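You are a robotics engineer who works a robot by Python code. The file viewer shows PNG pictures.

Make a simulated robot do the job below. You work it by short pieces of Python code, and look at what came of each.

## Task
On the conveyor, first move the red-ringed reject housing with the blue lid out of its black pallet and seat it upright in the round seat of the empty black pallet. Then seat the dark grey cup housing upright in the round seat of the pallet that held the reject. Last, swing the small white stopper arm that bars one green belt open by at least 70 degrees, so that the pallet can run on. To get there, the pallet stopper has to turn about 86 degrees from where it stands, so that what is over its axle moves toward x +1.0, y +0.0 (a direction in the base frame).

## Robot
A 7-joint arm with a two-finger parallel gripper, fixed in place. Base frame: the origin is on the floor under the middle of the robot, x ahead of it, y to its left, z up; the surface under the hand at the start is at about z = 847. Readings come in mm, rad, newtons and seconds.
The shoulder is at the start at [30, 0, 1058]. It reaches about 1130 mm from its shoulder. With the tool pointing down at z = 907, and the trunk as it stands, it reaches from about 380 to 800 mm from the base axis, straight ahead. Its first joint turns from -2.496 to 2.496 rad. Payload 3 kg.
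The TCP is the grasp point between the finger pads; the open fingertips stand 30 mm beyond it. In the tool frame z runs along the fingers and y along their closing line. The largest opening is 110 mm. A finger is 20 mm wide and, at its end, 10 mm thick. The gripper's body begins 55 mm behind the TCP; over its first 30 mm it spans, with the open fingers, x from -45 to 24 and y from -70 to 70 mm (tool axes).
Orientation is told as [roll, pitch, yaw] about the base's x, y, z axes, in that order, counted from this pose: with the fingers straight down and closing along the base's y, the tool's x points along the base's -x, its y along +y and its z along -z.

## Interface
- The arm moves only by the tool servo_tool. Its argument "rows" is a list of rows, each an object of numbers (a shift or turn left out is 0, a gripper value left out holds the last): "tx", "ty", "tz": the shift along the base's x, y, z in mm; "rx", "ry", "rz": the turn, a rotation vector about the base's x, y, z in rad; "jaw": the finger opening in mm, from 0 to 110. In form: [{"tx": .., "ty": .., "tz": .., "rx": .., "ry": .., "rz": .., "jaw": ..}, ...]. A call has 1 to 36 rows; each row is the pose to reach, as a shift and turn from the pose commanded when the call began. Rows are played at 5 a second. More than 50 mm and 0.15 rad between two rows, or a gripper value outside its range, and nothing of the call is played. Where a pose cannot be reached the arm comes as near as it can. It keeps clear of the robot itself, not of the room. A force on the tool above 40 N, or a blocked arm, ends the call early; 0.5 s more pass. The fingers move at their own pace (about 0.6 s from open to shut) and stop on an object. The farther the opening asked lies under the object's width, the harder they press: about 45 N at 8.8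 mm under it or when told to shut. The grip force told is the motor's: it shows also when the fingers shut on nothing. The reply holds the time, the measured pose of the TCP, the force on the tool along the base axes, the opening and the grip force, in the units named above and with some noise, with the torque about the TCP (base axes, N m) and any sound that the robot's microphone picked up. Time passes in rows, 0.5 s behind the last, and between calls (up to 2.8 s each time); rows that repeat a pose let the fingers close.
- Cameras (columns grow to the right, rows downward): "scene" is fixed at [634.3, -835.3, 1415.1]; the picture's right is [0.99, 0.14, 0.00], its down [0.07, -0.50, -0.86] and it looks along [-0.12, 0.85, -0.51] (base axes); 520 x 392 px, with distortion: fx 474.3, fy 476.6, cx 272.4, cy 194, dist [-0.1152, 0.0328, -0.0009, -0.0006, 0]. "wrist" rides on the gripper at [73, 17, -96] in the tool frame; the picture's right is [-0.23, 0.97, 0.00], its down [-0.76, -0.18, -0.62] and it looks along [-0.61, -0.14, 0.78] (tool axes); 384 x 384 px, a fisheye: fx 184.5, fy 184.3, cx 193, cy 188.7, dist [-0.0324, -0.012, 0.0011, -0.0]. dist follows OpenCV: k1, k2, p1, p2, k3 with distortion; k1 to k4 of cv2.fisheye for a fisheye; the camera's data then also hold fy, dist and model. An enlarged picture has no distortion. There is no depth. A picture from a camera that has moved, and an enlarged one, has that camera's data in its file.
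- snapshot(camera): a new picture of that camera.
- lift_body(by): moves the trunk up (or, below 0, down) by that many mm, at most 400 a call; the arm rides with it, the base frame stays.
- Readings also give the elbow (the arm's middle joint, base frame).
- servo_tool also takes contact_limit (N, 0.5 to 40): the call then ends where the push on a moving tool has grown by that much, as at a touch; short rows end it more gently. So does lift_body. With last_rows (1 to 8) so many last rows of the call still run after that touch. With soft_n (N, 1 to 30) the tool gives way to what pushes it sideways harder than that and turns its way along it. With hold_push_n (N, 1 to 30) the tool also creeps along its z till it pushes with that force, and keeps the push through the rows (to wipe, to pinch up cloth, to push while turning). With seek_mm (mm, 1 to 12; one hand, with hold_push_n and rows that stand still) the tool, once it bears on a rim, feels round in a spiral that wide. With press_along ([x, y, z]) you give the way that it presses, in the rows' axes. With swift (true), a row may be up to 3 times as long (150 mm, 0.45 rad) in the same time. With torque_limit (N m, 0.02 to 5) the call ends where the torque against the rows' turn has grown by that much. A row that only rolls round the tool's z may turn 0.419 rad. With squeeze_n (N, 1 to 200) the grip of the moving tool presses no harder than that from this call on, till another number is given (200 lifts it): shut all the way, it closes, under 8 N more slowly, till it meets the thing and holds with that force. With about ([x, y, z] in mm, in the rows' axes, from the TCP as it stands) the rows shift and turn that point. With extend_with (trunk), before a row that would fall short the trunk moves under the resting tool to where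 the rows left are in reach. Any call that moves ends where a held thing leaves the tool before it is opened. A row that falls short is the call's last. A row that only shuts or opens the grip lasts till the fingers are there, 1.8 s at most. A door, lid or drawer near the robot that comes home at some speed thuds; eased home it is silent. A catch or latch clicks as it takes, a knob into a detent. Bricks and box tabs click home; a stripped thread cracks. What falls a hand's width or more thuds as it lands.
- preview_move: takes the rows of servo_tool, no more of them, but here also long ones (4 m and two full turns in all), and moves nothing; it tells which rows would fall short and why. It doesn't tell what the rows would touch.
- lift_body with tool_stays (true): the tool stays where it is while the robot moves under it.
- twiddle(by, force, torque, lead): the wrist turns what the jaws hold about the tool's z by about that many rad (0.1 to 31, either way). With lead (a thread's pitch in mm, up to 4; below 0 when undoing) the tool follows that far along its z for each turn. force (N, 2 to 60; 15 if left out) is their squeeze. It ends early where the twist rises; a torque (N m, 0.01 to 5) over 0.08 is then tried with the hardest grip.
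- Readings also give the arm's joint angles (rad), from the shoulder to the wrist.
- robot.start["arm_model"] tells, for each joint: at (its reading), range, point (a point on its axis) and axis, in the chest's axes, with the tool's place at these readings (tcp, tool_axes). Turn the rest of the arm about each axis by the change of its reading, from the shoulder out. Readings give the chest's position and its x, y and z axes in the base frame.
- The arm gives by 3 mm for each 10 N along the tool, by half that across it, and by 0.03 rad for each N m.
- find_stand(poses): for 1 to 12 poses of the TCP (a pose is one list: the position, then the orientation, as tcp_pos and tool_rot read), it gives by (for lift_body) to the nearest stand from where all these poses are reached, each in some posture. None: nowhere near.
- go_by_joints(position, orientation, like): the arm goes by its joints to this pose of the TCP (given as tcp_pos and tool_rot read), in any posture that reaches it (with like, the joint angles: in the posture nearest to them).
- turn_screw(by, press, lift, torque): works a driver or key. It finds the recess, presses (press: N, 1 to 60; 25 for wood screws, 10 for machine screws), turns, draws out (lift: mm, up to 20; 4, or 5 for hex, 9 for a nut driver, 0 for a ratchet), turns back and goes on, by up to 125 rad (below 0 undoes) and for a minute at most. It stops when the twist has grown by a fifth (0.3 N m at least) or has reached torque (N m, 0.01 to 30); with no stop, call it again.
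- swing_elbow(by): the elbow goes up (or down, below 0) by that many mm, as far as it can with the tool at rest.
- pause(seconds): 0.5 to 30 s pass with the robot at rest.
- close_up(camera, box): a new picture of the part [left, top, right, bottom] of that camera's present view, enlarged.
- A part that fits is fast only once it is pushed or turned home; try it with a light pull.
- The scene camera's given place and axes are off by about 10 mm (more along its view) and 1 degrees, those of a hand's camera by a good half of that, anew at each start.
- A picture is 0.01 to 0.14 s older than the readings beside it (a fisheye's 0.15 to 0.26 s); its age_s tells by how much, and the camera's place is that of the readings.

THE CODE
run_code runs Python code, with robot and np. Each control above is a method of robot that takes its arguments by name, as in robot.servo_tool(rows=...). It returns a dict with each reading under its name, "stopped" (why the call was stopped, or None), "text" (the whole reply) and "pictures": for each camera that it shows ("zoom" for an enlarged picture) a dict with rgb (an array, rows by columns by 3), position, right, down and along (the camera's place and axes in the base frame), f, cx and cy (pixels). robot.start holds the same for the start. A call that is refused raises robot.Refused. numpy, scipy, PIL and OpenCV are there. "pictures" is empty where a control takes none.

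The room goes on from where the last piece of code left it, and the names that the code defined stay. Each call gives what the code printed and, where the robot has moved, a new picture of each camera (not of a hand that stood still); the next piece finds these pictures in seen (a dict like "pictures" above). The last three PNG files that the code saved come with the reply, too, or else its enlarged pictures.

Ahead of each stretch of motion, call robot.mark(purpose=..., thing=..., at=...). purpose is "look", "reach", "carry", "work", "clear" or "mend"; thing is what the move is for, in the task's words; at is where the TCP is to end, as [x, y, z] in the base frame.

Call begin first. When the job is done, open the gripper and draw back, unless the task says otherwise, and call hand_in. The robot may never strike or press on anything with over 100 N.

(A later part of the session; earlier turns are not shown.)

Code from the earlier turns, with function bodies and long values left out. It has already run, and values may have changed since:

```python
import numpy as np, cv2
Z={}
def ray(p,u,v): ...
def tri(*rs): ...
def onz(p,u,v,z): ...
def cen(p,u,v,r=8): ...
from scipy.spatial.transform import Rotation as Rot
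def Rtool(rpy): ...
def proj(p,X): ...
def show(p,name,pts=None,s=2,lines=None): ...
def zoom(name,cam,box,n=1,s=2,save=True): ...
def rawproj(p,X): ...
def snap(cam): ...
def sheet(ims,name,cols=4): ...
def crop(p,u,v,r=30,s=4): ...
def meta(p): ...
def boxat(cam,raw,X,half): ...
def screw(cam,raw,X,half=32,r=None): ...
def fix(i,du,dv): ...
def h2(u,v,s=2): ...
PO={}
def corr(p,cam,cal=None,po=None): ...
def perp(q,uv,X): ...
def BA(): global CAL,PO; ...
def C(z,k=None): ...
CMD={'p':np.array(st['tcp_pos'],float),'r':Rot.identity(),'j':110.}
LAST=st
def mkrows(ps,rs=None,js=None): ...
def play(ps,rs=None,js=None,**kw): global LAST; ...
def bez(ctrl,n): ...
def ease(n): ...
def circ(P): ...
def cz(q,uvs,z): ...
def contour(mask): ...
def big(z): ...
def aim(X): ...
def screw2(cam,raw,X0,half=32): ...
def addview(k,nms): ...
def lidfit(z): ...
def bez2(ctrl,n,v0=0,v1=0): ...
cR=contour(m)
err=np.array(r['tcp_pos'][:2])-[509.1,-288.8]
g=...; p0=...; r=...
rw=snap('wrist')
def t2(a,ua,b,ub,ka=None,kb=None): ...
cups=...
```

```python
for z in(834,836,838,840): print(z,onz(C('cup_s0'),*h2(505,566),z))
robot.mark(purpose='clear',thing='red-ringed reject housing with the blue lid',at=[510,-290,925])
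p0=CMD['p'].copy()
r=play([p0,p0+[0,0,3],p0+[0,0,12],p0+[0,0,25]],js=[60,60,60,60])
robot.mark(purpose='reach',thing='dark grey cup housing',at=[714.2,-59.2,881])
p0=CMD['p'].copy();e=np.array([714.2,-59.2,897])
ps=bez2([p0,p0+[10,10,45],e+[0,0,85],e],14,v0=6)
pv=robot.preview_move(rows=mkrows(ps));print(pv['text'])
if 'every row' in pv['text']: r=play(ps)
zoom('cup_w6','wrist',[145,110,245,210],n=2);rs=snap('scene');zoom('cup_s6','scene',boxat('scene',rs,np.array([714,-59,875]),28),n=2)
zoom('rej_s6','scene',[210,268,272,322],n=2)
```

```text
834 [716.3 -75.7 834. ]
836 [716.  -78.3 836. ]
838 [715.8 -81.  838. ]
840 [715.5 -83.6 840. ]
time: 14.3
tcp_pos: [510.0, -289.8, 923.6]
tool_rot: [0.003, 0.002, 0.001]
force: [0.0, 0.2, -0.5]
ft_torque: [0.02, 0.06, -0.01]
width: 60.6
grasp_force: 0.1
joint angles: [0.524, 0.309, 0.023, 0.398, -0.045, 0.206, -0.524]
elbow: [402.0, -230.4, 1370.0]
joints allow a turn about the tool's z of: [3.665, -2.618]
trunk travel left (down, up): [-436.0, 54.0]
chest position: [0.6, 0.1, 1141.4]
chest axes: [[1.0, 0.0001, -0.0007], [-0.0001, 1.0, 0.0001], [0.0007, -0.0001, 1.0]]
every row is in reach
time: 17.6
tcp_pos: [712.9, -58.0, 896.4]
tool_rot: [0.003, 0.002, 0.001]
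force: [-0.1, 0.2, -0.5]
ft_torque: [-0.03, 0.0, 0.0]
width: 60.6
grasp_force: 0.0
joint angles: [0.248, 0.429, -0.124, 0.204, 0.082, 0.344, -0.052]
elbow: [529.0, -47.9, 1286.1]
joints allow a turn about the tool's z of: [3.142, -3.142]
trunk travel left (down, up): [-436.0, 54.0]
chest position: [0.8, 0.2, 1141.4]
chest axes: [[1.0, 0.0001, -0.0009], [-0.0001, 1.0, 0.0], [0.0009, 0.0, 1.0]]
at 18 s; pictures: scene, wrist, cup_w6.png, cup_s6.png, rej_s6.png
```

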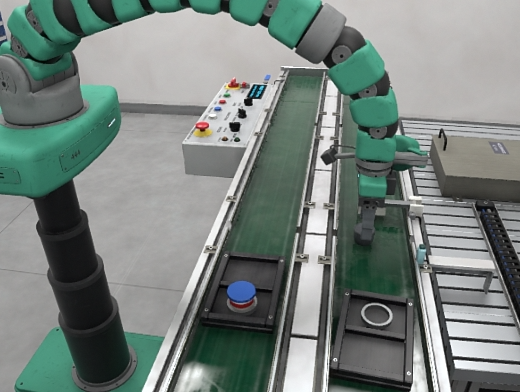

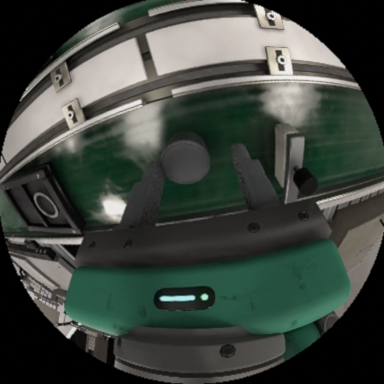

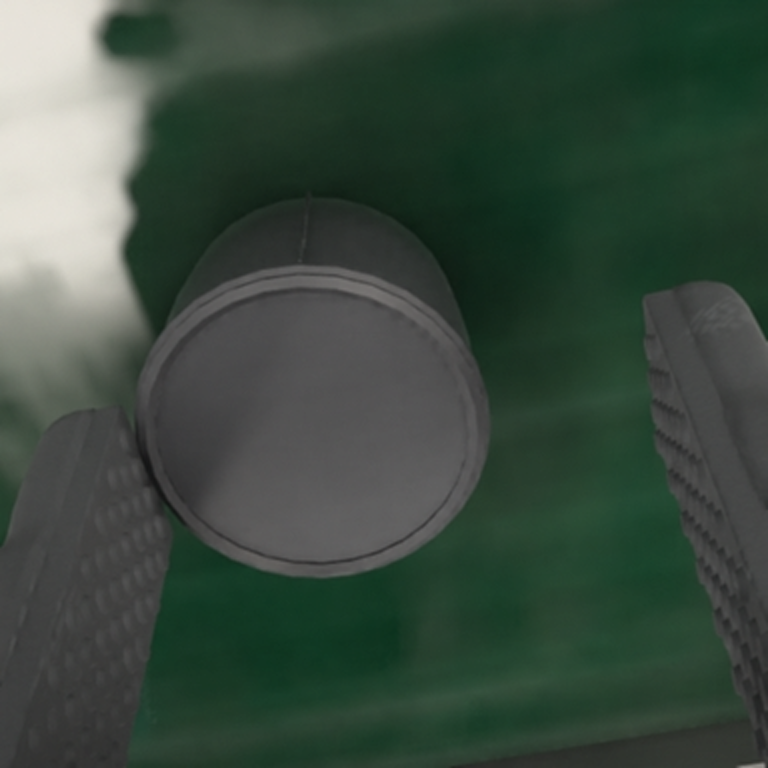

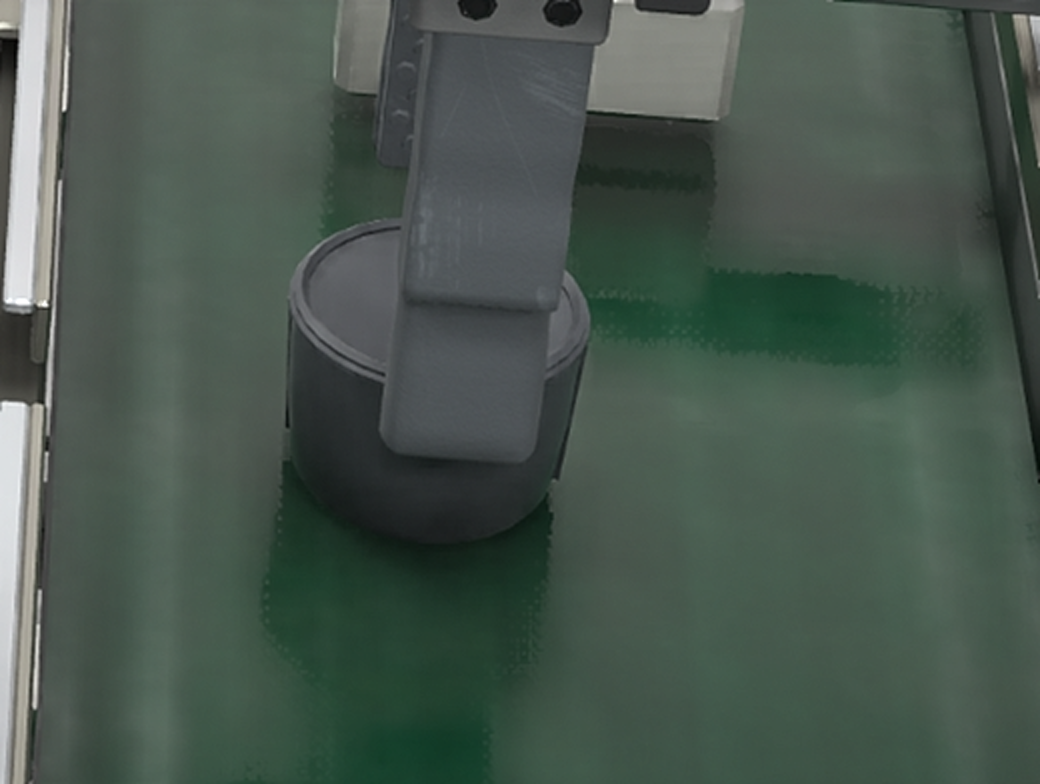

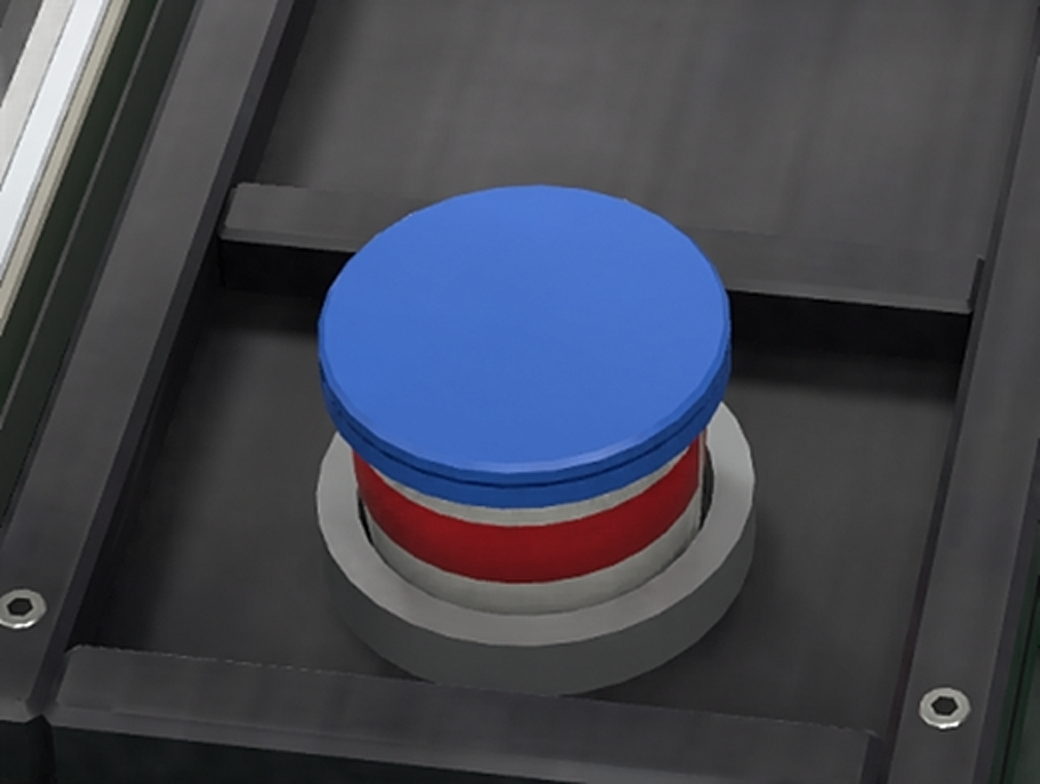

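```python
cupw=[(137,410),(150,355),(190,305),(245,274),(303,265),(380,278),(440,318),(478,368),(490,425),(475,485),(430,543),(375,569),(320,577),(250,565),(190,528),(150,470)]
for z in(864,866,868,870,872):print(z,cz(C('cup_s0'),cups,z),cz(C('cup_w6'),cupw,z),onz(C('cup_w1',1),*h2(441,656),z))
zoom('stop_w6','wrist',[262,115,332,215],n=2)
zoom('seat_w6','wrist',[5,160,85,240],n=2)
```

```text
864 [714.3 -59.2  42.9   3.5] [715.9 -67.9  43.8   2.1] [714.2 -59.3 864. ]
866 [714.  -62.   42.8   3.5] [714.8 -67.5  43.2   2. ] [713.5 -61.5 866. ]
868 [713.8 -64.9  42.6   3.5] [713.7 -67.2  42.5   2. ] [712.8 -63.7 868. ]
870 [713.5 -67.7  42.5   3.5] [712.5 -66.8  41.9   2. ] [712.1 -65.9 870. ]
872 [713.3 -70.6  42.3   3.5] [711.4 -66.4  41.3   1.9] [711.4 -68.2 872. ]
at 18 s; pictures: stop_w6.png, seat_w6.png
```

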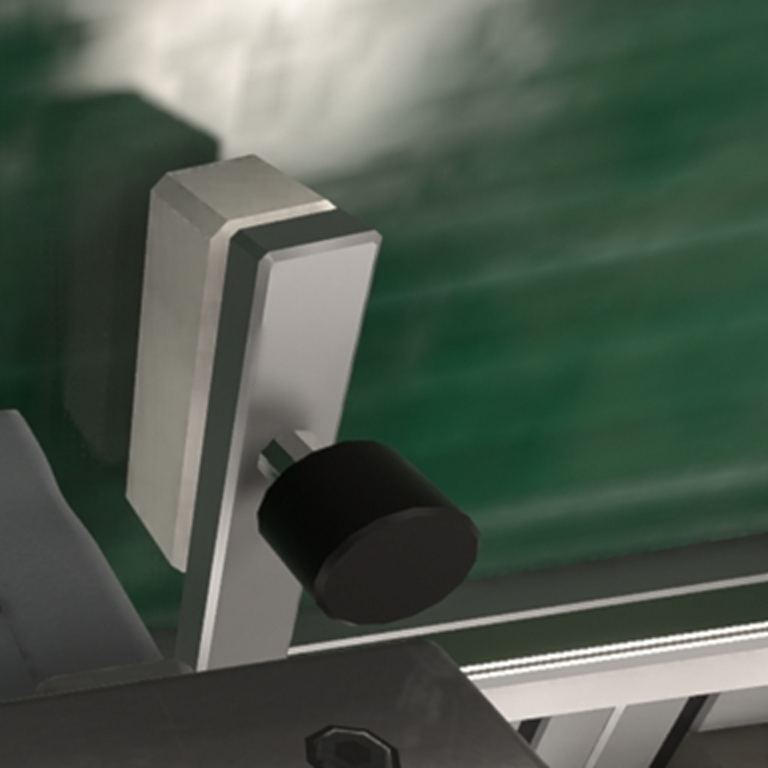

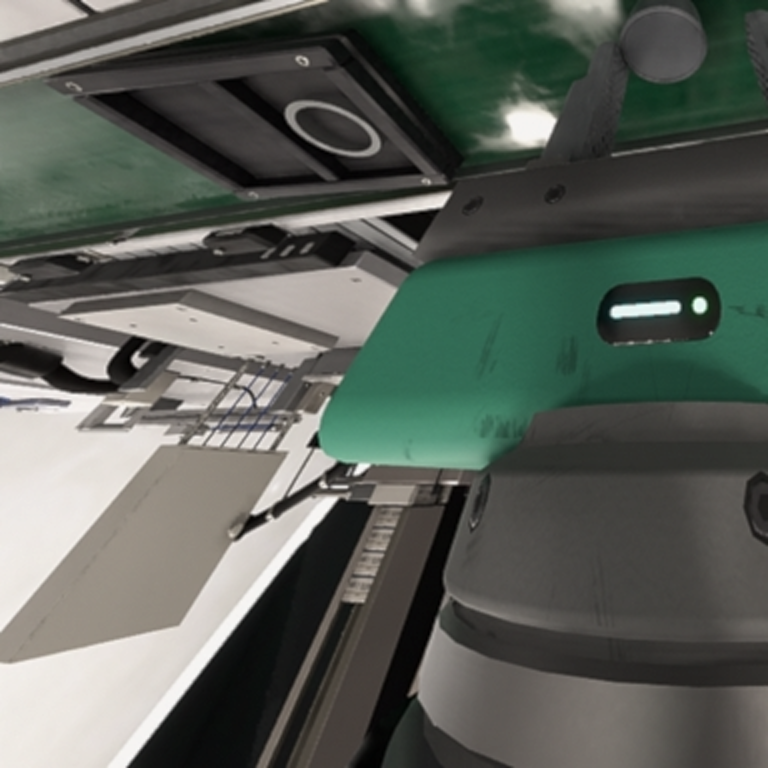

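```python
print(cz(C('cup_s0'),cups,869),cz(C('cup_s6'),[(290,292),(312,250),(365,222),(590,322),(575,280),(560,368),(315,342),(380,381)],869))
g=aim([713.2,-67,886]);p0=CMD['p'].copy()
r=play([p0+(g-p0)*np.array(k) for k in([.35,.35,.08],[.8,.8,.45],[1,1,.85],[1,1,1],[1,1,1])],js=[60,60,56,50,0],squeeze_n=25)
zoom('cup_w7','wrist',[145,110,245,210],n=2);zoom('cup_s7','scene',boxat('scene',rs,np.array([714,-59,875]),28),n=2)
zoom('stop_w7','wrist',[272,115,342,215],n=2);G2=LAST
```

```text
[713.7 -66.3  42.5   3.5] [713.6 -65.2  42.4   2.6]
time: 19.2
tcp_pos: [714.4, -67.9, 886.8]
tool_rot: [0.004, 0.002, 0.003]
force: [0.4, -0.1, -0.7]
ft_torque: [0.01, 0.04, -0.04]
width: 40.4
grasp_force: 17.8
joint angles: [0.257, 0.436, -0.119, 0.201, 0.075, 0.34, -0.068]
elbow: [528.6, -57.0, 1277.3]
joints allow a turn about the tool's z of: [3.316, -3.142]
trunk travel left (down, up): [-436.0, 54.0]
chest position: [0.8, 0.2, 1141.4]
chest axes: [[1.0, 0.0001, -0.0009], [-0.0001, 1.0, 0.0], [0.0009, 0.0, 1.0]]
at 19 s; pictures: scene, wrist, cup_w7.png, cup_s7.png, stop_w7.png
```

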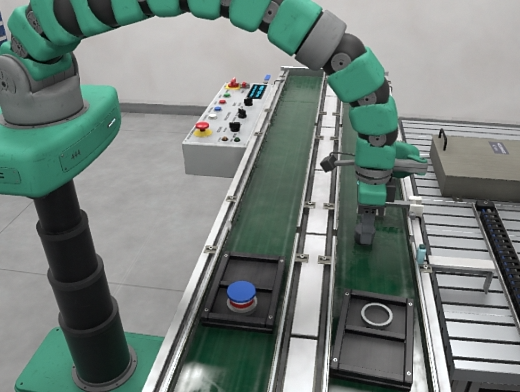

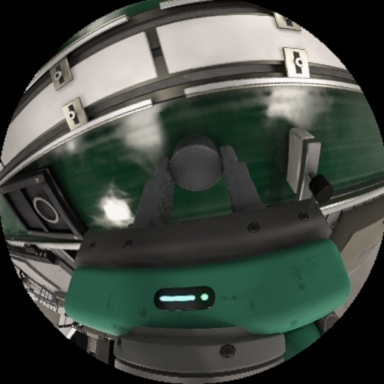

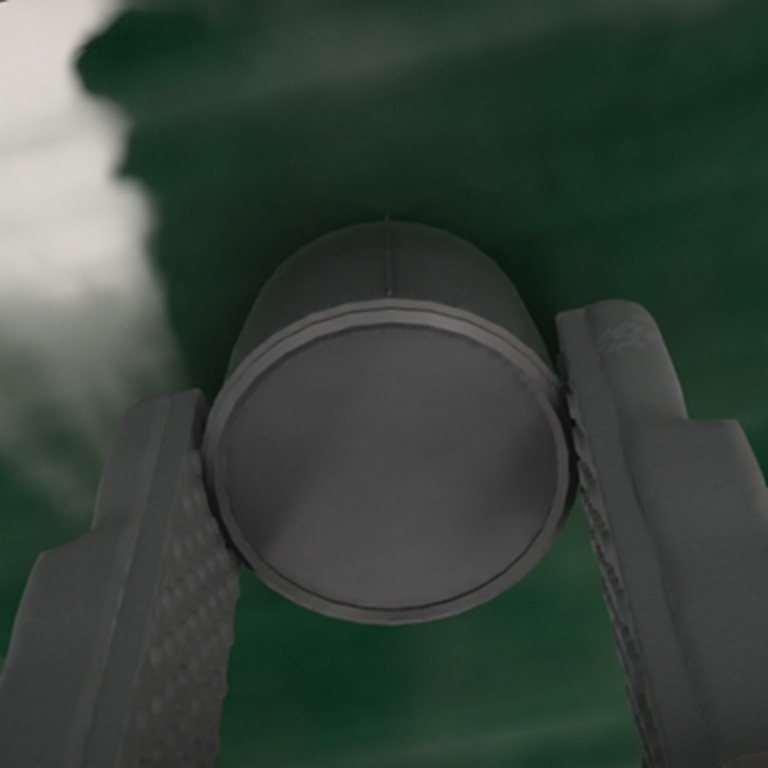

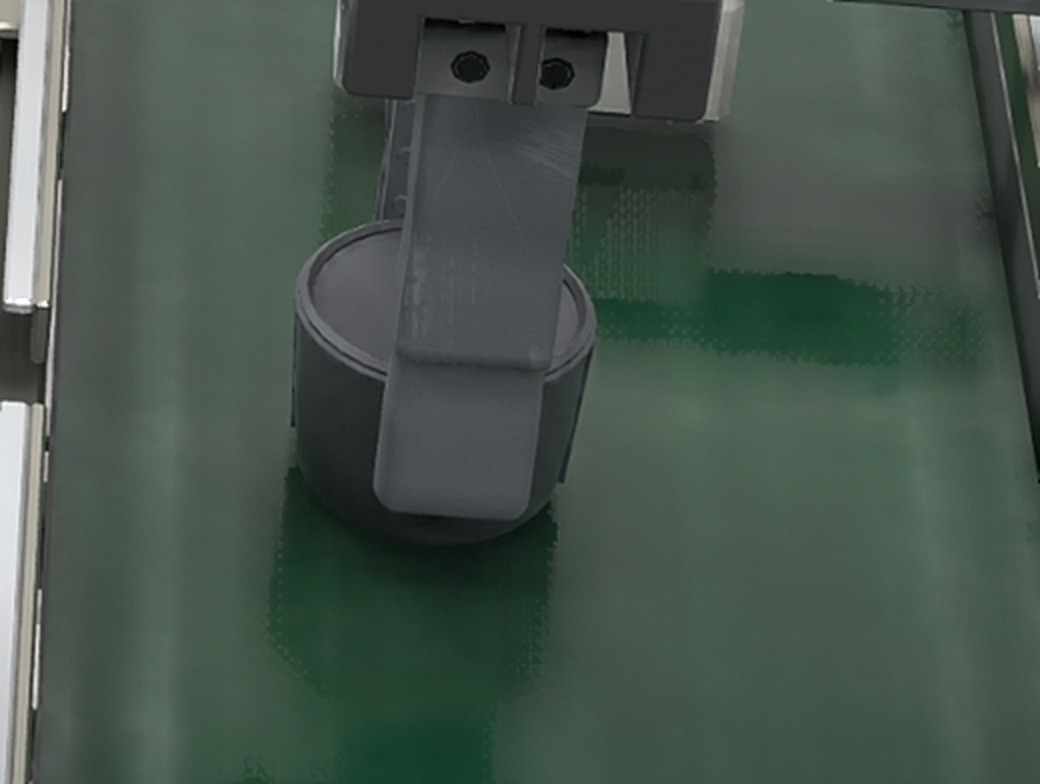

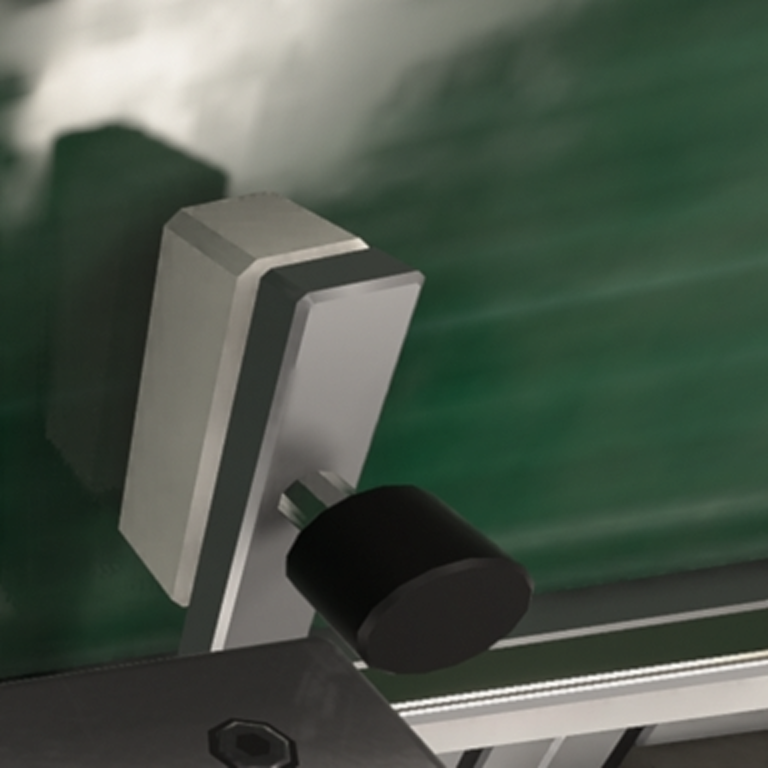

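```python
cupw7=[(203,455),(217,400),(260,345),(320,310),(389,298),(455,308),(520,346),(560,395),(579,465),(560,528),(515,584),(455,615),(395,624),(330,617),(270,588),(225,535)]
Tt=np.array(G2['tcp_pos'])
for z in(868,869,870): print(z,cz(C('cup_w7'),cupw7,z)-np.r_[Tt[:2],0,0])
robot.mark(purpose='carry',thing='dark grey cup housing',at=[730.2,-287.2,899])
p0=CMD['p'].copy();e=np.array([730.5,-287.2,913])
ps=bez2([p0,p0+[0,0,85],e+[0,0,60],e],15)
pv=robot.preview_move(rows=mkrows(ps));print(pv['text'])
if 'every row' in pv['text']: r=play(ps)
addview(8,['R1','R3','R4']);s=BA();print(PO[8][:3],PO[8][3:]*1000)
zoom('cup_w8','wrist',[145,110,245,210],n=2);zoom('cup_s8','scene',[345,275,415,340],n=2)
```

```text
868 [ 1.1 -0.7 43.3  2.5]
869 [ 0.5 -0.6 42.9  2.4]
870 [-0.1 -0.4 42.6  2.4]
every row is in reach
time: 22.7
tcp_pos: [730.1, -287.3, 912.9]
tool_rot: [0.004, 0.002, 0.003]
force: [-0.5, 0.0, -0.4]
ft_torque: [-0.02, 0.0, 0.03]
width: 40.3
grasp_force: 21.9
joint angles: [0.407, 0.522, -0.012, 0.03, 0.003, 0.485, -0.384]
elbow: [517.3, -203.1, 1233.9]
joints allow a turn about the tool's z of: [3.491, -2.618]
trunk travel left (down, up): [-436.0, 54.0]
chest position: [0.6, 0.2, 1141.5]
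chest axes: [[1.0, 0.0, -0.0007], [0.0, 1.0, 0.0], [0.0007, 0.0, 1.0]]
cost 35.65879204693619 132 66 max 3.9688091364627605
scene [ 6.2  4.9 -8.7] [-0.83, 0.07, 0.17]
wrist [-2.1  2.7 -8. ] [-0.09, -0.14, -0.08]
E1 [ 458.8 -179.7  865.5] [0.4 0.5 0.6]
E2 [ 562.8 -179.8  865.5] [0.5 0.5 0.6]
E3 [ 458.6 -319.5  865.5] [0.3 0.4 0.5]
E4 [ 562.5 -319.7  865.5] [0.4 0.4 0.5]
R1 [ 681.1 -250.9  865.5] [0.4 0.4 0.6]
R2 [ 784.5 -262.   865.5] [0.5 0.4 0.6]
R3 [ 666.3 -390.1  865.5] [0.4 0.4 0.5]
R4 [ 769.7 -401.1  865.5] [0.5 0.4 0.6]
[0.2 0.1 0.7] [-0.2  0.8  0.9]
at 23 s; pictures: scene, wrist, sheet.png, cup_w8.png, cup_s8.png
```

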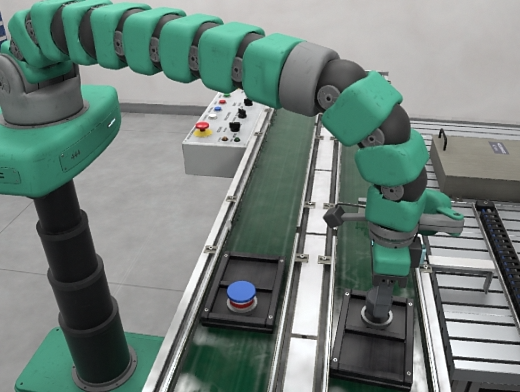

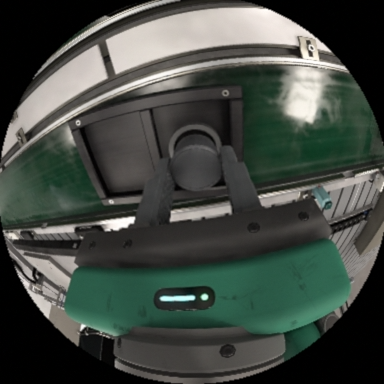

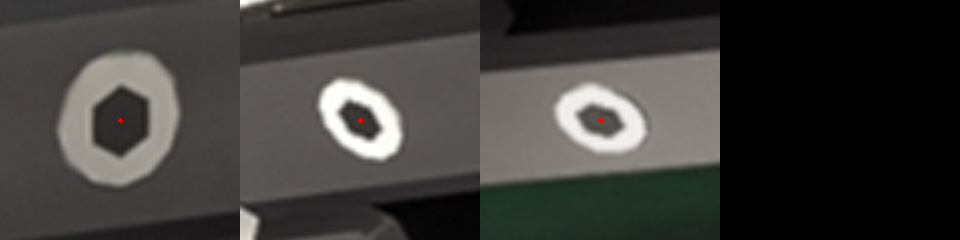

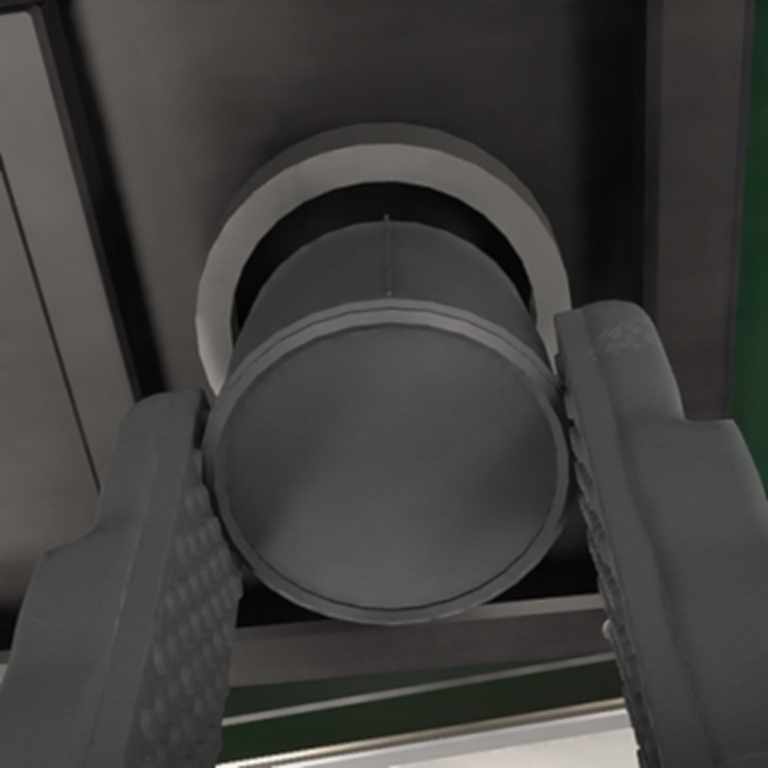

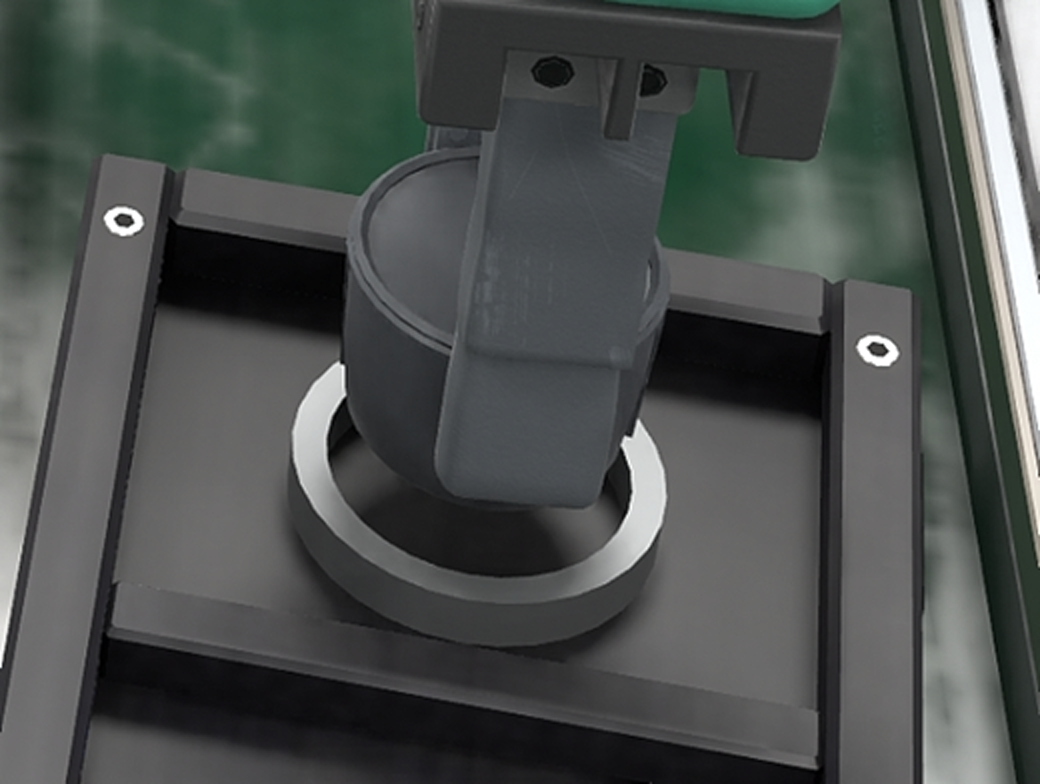

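```python
a1=cz(C('cup_w8',8),cupw7,895.5);a2=cz(C('cup_s8'),[(347,235),(370,188),(420,155),(475,147),(669,285),(660,325),(400,325),(445,350),(365,290)],895)
b1=cz(C('cup_w8',8),[(196,325),(215,250),(262,190),(320,155),(385,143),(450,155),(510,192),(552,245),(571,305)],861.3);b2=cz(C('ringR_s'),cR[0][::8],861.3)
print(a1,a2,b1,b2)
if np.linalg.norm(a1[:2]-b1[:2])<1.5:
    p0=CMD['p'].copy();d=0.5*(b1-a1)
    r=play([p0+[d[0],d[1],-k] for k in(2,5,8,11,13,15,16.5)],contact_limit=4)
zoom('cup_w9','wrist',[145,110,245,210],n=2);zoom('cup_s9','scene',[345,275,415,340],n=2)
```

```text
[ 730.6 -287.    42.8    2.4] [ 730.2 -282.3   42.4    2.2] [ 729.6 -287.2   49.7    2. ] [ 729.7 -287.2   49.8    0.6]
time: 24.9
tcp_pos: [729.2, -286.6, 899.2]
tool_rot: [0.004, 0.002, 0.001]
force: [0.3, 0.7, 2.2]
ft_torque: [0.02, 0.02, 0.0]
width: 40.3
grasp_force: 21.4
joint angles: [0.407, 0.529, -0.01, 0.03, 0.003, 0.478, -0.386]
elbow: [520.0, -201.6, 1223.3]
joints allow a turn about the tool's z of: [3.491, -2.618]
trunk travel left (down, up): [-436.0, 54.0]
chest position: [0.7, 0.2, 1141.4]
chest axes: [[1.0, 0.0, -0.0007], [0.0, 1.0, 0.0], [0.0007, 0.0, 1.0]]
stopped in row 7: the force on the tool changed by as much as was asked; the commanded pose now lies on the row's line, as far along as the tool got
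at 25 s; pictures: scene, wrist, cup_w9.png, cup_s9.png
```

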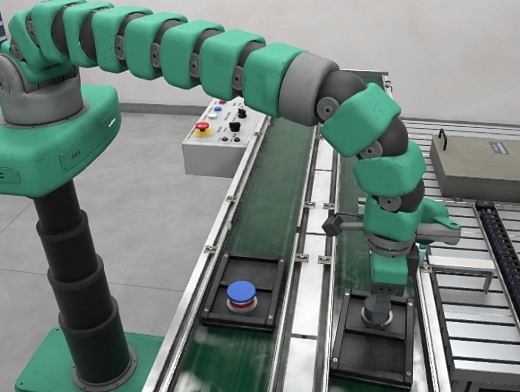

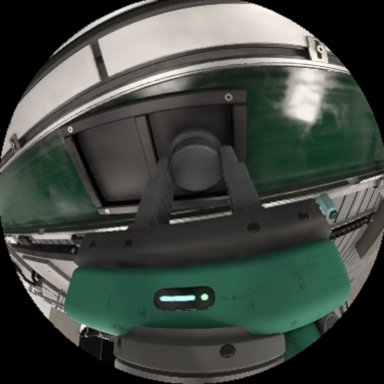

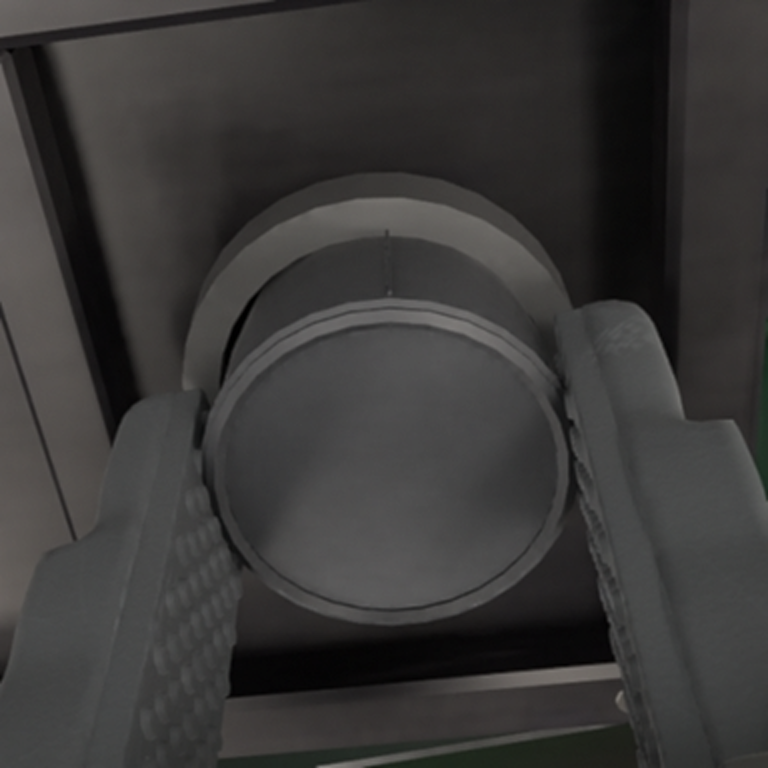

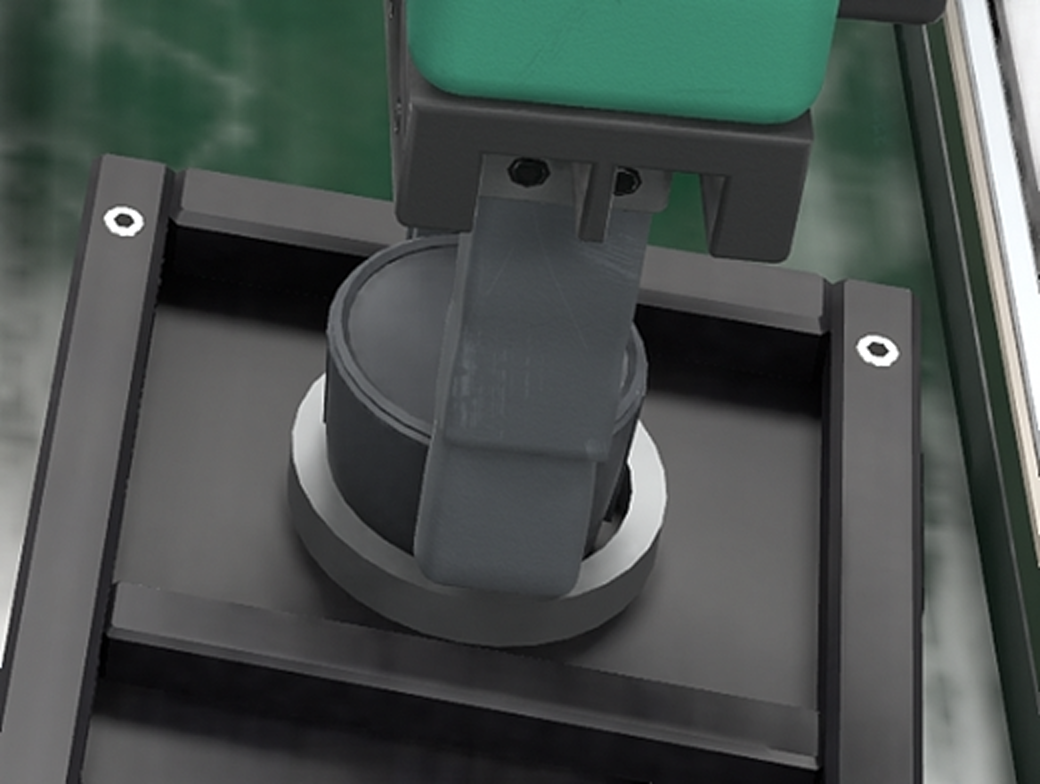

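```python
def ony(q,uv,y):
    o,d=ray(q,*h2(*uv));return o+d*(y-o[1])/d[1]
P=onz(C('ring_s0'),*h2(542,243),861.3);print('seat floor',P,ony(C('ring_s0'),(544,300),P[1]))
def tn(*obs):
    X,e=tri(*[ray(C(a),*h2(*u)) for a,u in obs]);return X,np.array(e)
print('knob top',tn(('stop_s0',(297,205)),('stop_w5',(590,126)),('stop_w6',(399,567)),('stop_w7',(447,617))))
print('bar end near',tn(('stop_s0',(90,360)),('stop_w6',(267,257)),('stop_w7',(305,298))))
print('bar end far',tn(('stop_s0',(91,318)),('stop_w6',(379,233)),('stop_w7',(423,273))))
print('block bl',tn(('stop_s0',(82,533)),('stop_w6',(151,193)),('stop_w7',(164,228))))
print('block br',tn(('stop_s0',(439,560)),('stop_w6',(126,496)),('stop_w7',(119,529))))
for y in(28,30): print(y,'hubtop',ony(C('stop_s0'),(856,380),y),'stem base',ony(C('stop_s0'),(280,348),y))
for z in (878,879):
  print([onz(C('stop_s0'),*h2(*u),z) for u in[(92,360),(790,411),(92,318),(815,368)]])
  print([onz(C('stop_w6'),*h2(*u),z) for u in[(270,260),(205,668),(378,238),(288,655)]])
```

```text
seat floor [ 507.9 -268.3  861.3] [ 507.8 -268.3  853.3]
knob top (array([731.7,  28.9, 905.9]), array([0.3, 0.7, 0.7, 1.3]))
bar end near (array([701.9,  21.9, 879.4]), array([0.2, 0.6, 0.8]))
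bar end far (array([702.1,  35. , 879.1]), array([0.1, 0.8, 0.8]))
block bl (array([703.7,  20.3, 847.7]), array([0.4, 0.4, 0.9]))
block br (array([759.7,  20.2, 847.6]), array([0.1, 0.9, 0.9]))
28 hubtop [820.2  28.  882. ] stem base [731.6  28.  880.2]
30 hubtop [820.6  30.  880.8] stem base [731.8  30.  879. ]
[array([702.3,  23.8, 878. ]), array([810.3,  23.9, 878. ]), array([702.4,  36.6, 878. ]), array([815.5,  37.3, 878. ])]
[array([702.5,  22.6, 878. ]), array([773.6,  22.3, 878. ]), array([702.5,  35. , 878. ]), array([773.6,  35.3, 878. ])]
[array([702.1,  22.2, 879. ]), array([810. ,  22.2, 879. ]), array([702.3,  35. , 879. ]), array([815.2,  35.7, 879. ])]
[array([701.9,  22.1, 879. ]), array([772.5,  21.8, 879. ]), array([702. ,  34.4, 879. ]), array([772.5,  34.6, 879. ])]
at 25 s; pictures: none, as the robot has not moved
```

```python
q=C('stop_s0')
print('bar bottom',ony(q,(88,406),21.7),ony(q,(780,460),21.7),'knob bottom',ony(q,(286,316),20.5))
o,d=ray(q,*h2(891,392));d2=d[[0,2]]/np.linalg.norm(d[[0,2]]);v=np.array([821.7,874])-o[[0,2]];print('hub R',v[0]*d2[1]-v[1]*d2[0])
AX=np.array([821.7,28.5,874.]);KB=np.array([731.7,28.5,897.])
def Ry(d): return Rot.from_euler('y',d,degrees=True)
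def swing(th,a,off=16):
    k=AX+Ry(th).apply(KB-AX);return k-off*Ry(a).apply([0,0,-1]),Ry(a)
for a0,a1 in[(-35,0),(-35,-8),(-35,-12),(-35,-16),(-35,-20)]:
    L=[swing(t,a0+(a1-a0)*t/86) for t in np.linspace(0,90,10)]
    print(a0,a1,robot.preview_move(rows=mkrows([CMD['p']+[0,0,50]]+[l[0] for l in L],[Ry(0)]+[l[1] for l in L]))['text'])
```

```text
bar bottom [702.3  21.7 870.7] [809.7  21.7 870.2] knob bottom [731.1  20.5 890.8]
hub R 5.930000188126968
-35 0 would fall short: row 10, 11 (row 10: the arm can't take that pose from this posture; short by 8.0 mm and 0.035 rad; no clear posture reaches the last pose from here; it does with the tool turned by [0.0, -0.262, 0.0] rad about the base axes; with extend_with the robot looks for a place from which the rows are in reach)
-35 -8 would fall short: row 11 (row 11: the arm can't take that pose from this posture; short by 6.0 mm and 0.017 rad; no clear posture reaches the last pose from here; it does with the tool turned by [0.192, -0.192, 0.017] rad about the base axes; with extend_with the robot looks for a place from which the rows are in reach)
-35 -12 every row is in reach
-35 -16 every row is in reach
-35 -20 every row is in reach
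at 25 s; pictures: scene, wrist
```

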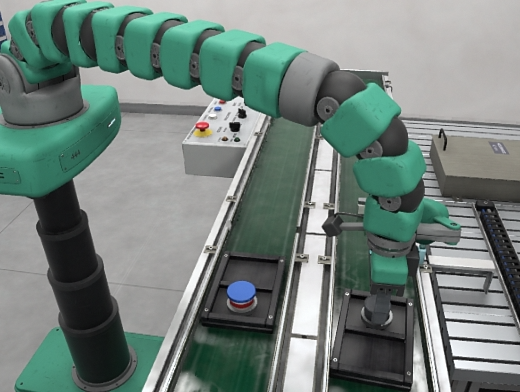

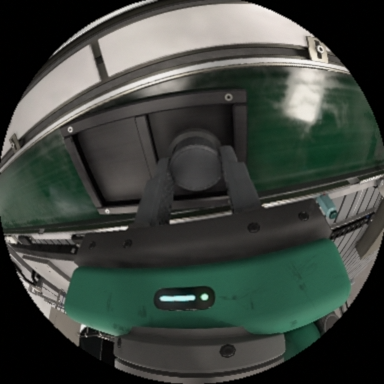

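```python
AX=np.array([821.5,28.5,875.]);KB=np.array([731.7,28.5,898.])
robot.mark(purpose='clear',thing='dark grey cup housing',at=[729,-287,924])
p0=CMD['p'].copy()
r=play([p0,p0+[0,0,3],p0+[0,0,12],p0+[0,0,25]],js=[54]*4)
gp,gr=swing(0,-35)
robot.mark(purpose='reach',thing='small white stopper arm',at=[float(v) for v in gp])
tz=gr.apply([0,0,-1]);e=gp-28*tz;p0=CMD['p'].copy()
n=14;ps=bez2([p0,p0+[0,15,45],e-55*tz,e],n,v0=6);rs_=[Ry(-35*k) for k in ease(n)];js=54+(40-54)*ease(n)
pv=robot.preview_move(rows=mkrows(ps,rs_));print(pv['text'],e)
if 'every row' in pv['text']: r=play(ps,rs_,js)
zoom('k_w10','wrist',[145,110,245,210],n=2);zoom('k_s10','scene',[335,160,428,226],n=2);zoom('cup_s10','scene',[345,275,415,340],n=2)
```

```text
time: 26.6
tcp_pos: [729.1, -287.7, 923.5]
tool_rot: [0.004, 0.002, 0.001]
force: [-1.4, -0.5, 0.2]
ft_torque: [0.0, 0.04, -0.01]
width: 54.1
grasp_force: 0.0
joint angles: [0.407, 0.515, -0.01, 0.035, 0.003, 0.487, -0.387]
elbow: [518.2, -204.6, 1240.2]
joints allow a turn about the tool's z of: [3.491, -2.618]
trunk travel left (down, up): [-436.0, 54.0]
chest position: [0.8, 0.1, 1141.4]
chest axes: [[1.0, 0.0, -0.0009], [0.0, 1.0, 0.0001], [0.0009, -0.0001, 1.0]]
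every row is in reach [706.5  28.5 934. ]
time: 29.7
tcp_pos: [706.6, 27.8, 931.6]
tool_rot: [0.005, -0.608, -0.001]
force: [0.5, 0.4, 0.3]
ft_torque: [-0.02, -0.02, 0.01]
width: 41.2
grasp_force: 0.1
joint angles: [-0.086, 0.319, 0.042, 0.438, 0.26, -0.061, -0.271]
elbow: [466.9, 15.0, 1340.1]
joints allow a turn about the tool's z of: [4.887, -5.061]
trunk travel left (down, up): [-436.0, 54.0]
chest position: [0.6, 0.2, 1141.4]
chest axes: [[1.0, 0.0, -0.0007], [0.0, 1.0, 0.0], [0.0007, 0.0, 1.0]]
at 30 s; pictures: scene, wrist, k_w10.png, k_s10.png, cup_s10.png
```

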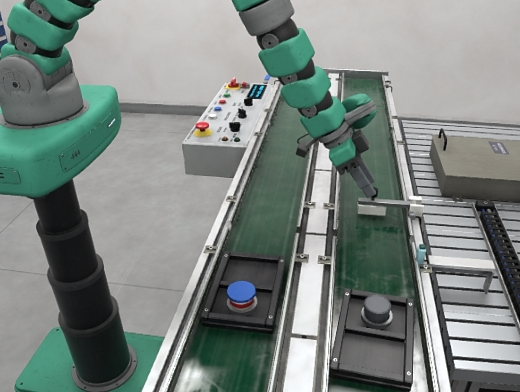

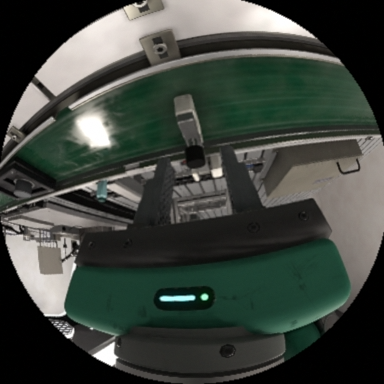

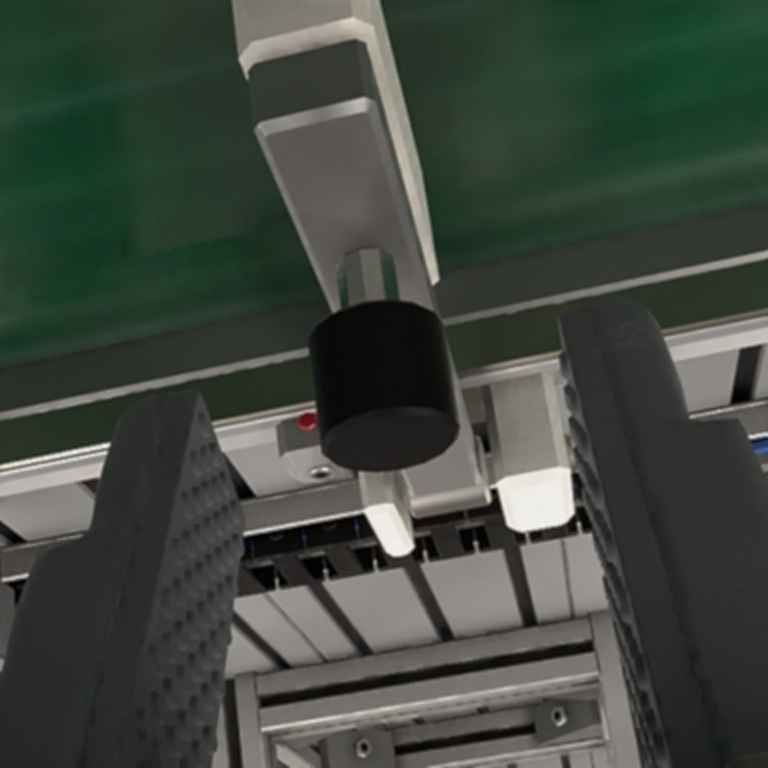

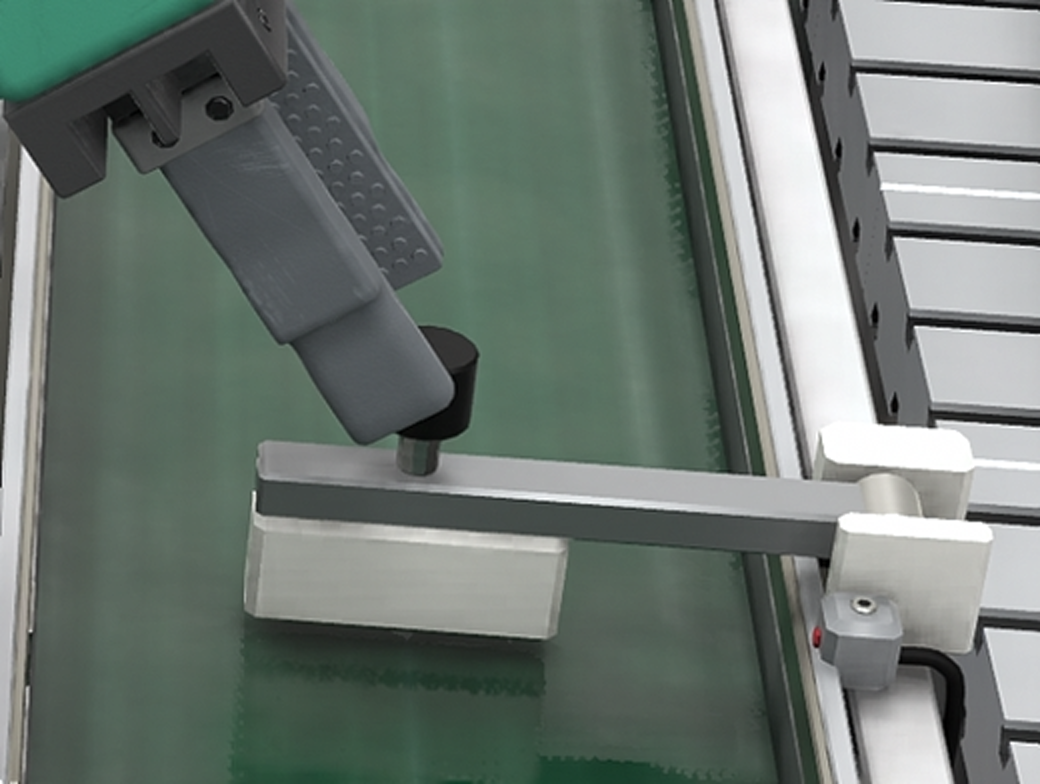

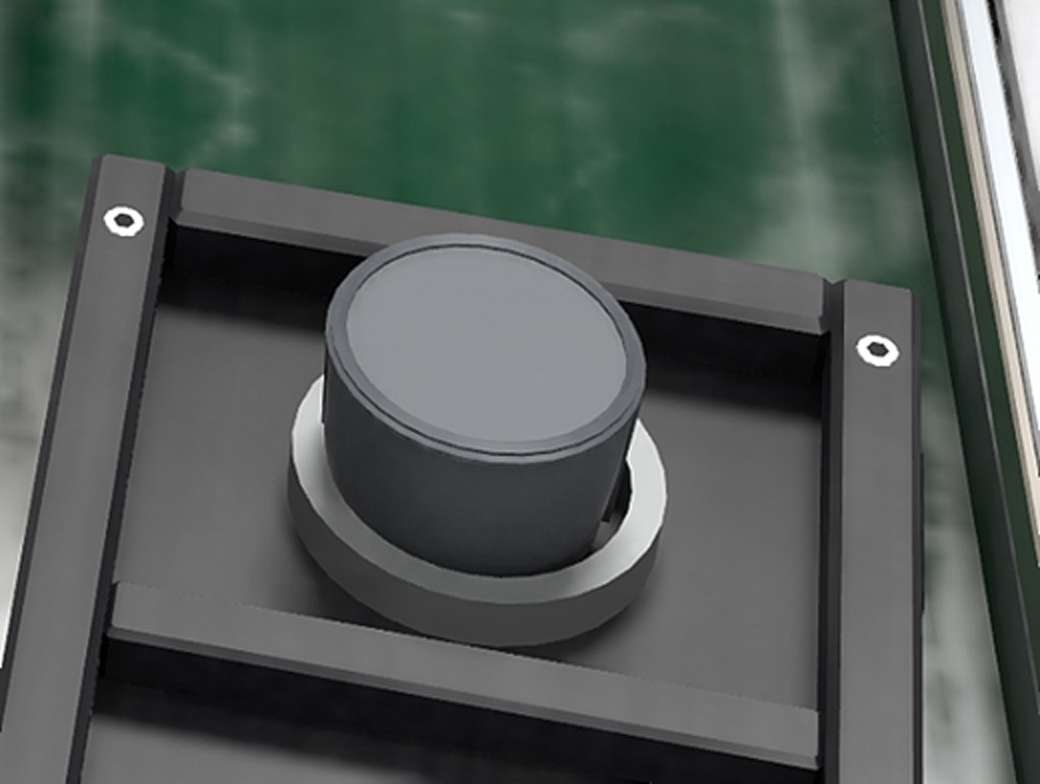

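```python
print('cup top',ony(C('cup_s10'),(487,346),-286.6),'on belt',ony(C('cup_s0'),(511,299),-67),ony(C('cup_s0'),(505,566),-67-18.3))
print('rib end seat',ony(C('cup_s10'),(613,521),-286.6),'belt',ony(C('cup_s0'),(643,496),-67))
print('knob top',tn(('stop_s0',(297,205)),('k_w10',(390,441)),('stop_w6',(399,567))))
print('hub',tn(('stop_s0',(856,381)),('k_w10',(451,508))))
print([onz(C('k_w10'),*h2(*u),879) for u in[(260,130),(371,104),(413,499),(481,485)]],onz(C('k_w10'),*h2(390,441),906))
```

```text
cup top [ 728.5 -286.6  882.6] on belt [713.4 -67.  869.7] [715.1 -85.3 841.4]
rib end seat [ 748.8 -286.6  852.7] belt [733.  -67.  840.6]
knob top (array([730.8,  27.3, 906.8]), array([0.5, 0.4, 0.7]))
hub (array([820. ,  26.8, 882.7]), array([0.1, 0.1]))
[array([703.5,  20.7, 879. ]), array([703.6,  33.5, 879. ]), array([820.9,  19.5, 879. ]), array([820.4,  33.3, 879. ])] [732.9  26.7 906. ]
at 30 s; pictures: none, as the robot has not moved
```

```python
AX=np.array([821.0,27.4,875.5]);KB=np.array([731.5,27.4,898.5])
gp,gr=swing(0,-35)
OFF=0.5*(np.array(LAST['tcp_pos'])-CMD['p']);g=gp-OFF;p0=CMD['p'].copy()
ps=[p0+(g-p0)*k for k in ease(5)]+[g]
r=play(ps,js=[40,40,36,32,28,0],squeeze_n=14)
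zoom('k_w11','wrist',[145,110,245,210],n=2);zoom('k_s11','scene',[335,160,428,226],n=2)
print(gp,CMD['p'])
```

```text
time: 32.1
tcp_pos: [722.0, 28.3, 911.8]
tool_rot: [-0.001, -0.61, 0.002]
force: [-1.2, 0.3, -0.8]
ft_torque: [-0.03, 0.03, -0.03]
width: 17.8
grasp_force: 13.0
joint angles: [-0.086, 0.342, 0.042, 0.417, 0.258, -0.056, -0.269]
elbow: [477.5, 16.9, 1319.7]
joints allow a turn about the tool's z of: [5.061, -5.236]
trunk travel left (down, up): [-436.0, 54.0]
chest position: [0.6, 0.3, 1141.4]
chest axes: [[1.0, 0.0, -0.0007], [0.0, 1.0, -0.0001], [0.0007, 0.0001, 1.0]]
[722.3  27.4 911.6] [722.3  27.8 912.8]
at 32 s; pictures: scene, wrist, k_w11.png, k_s11.png
```

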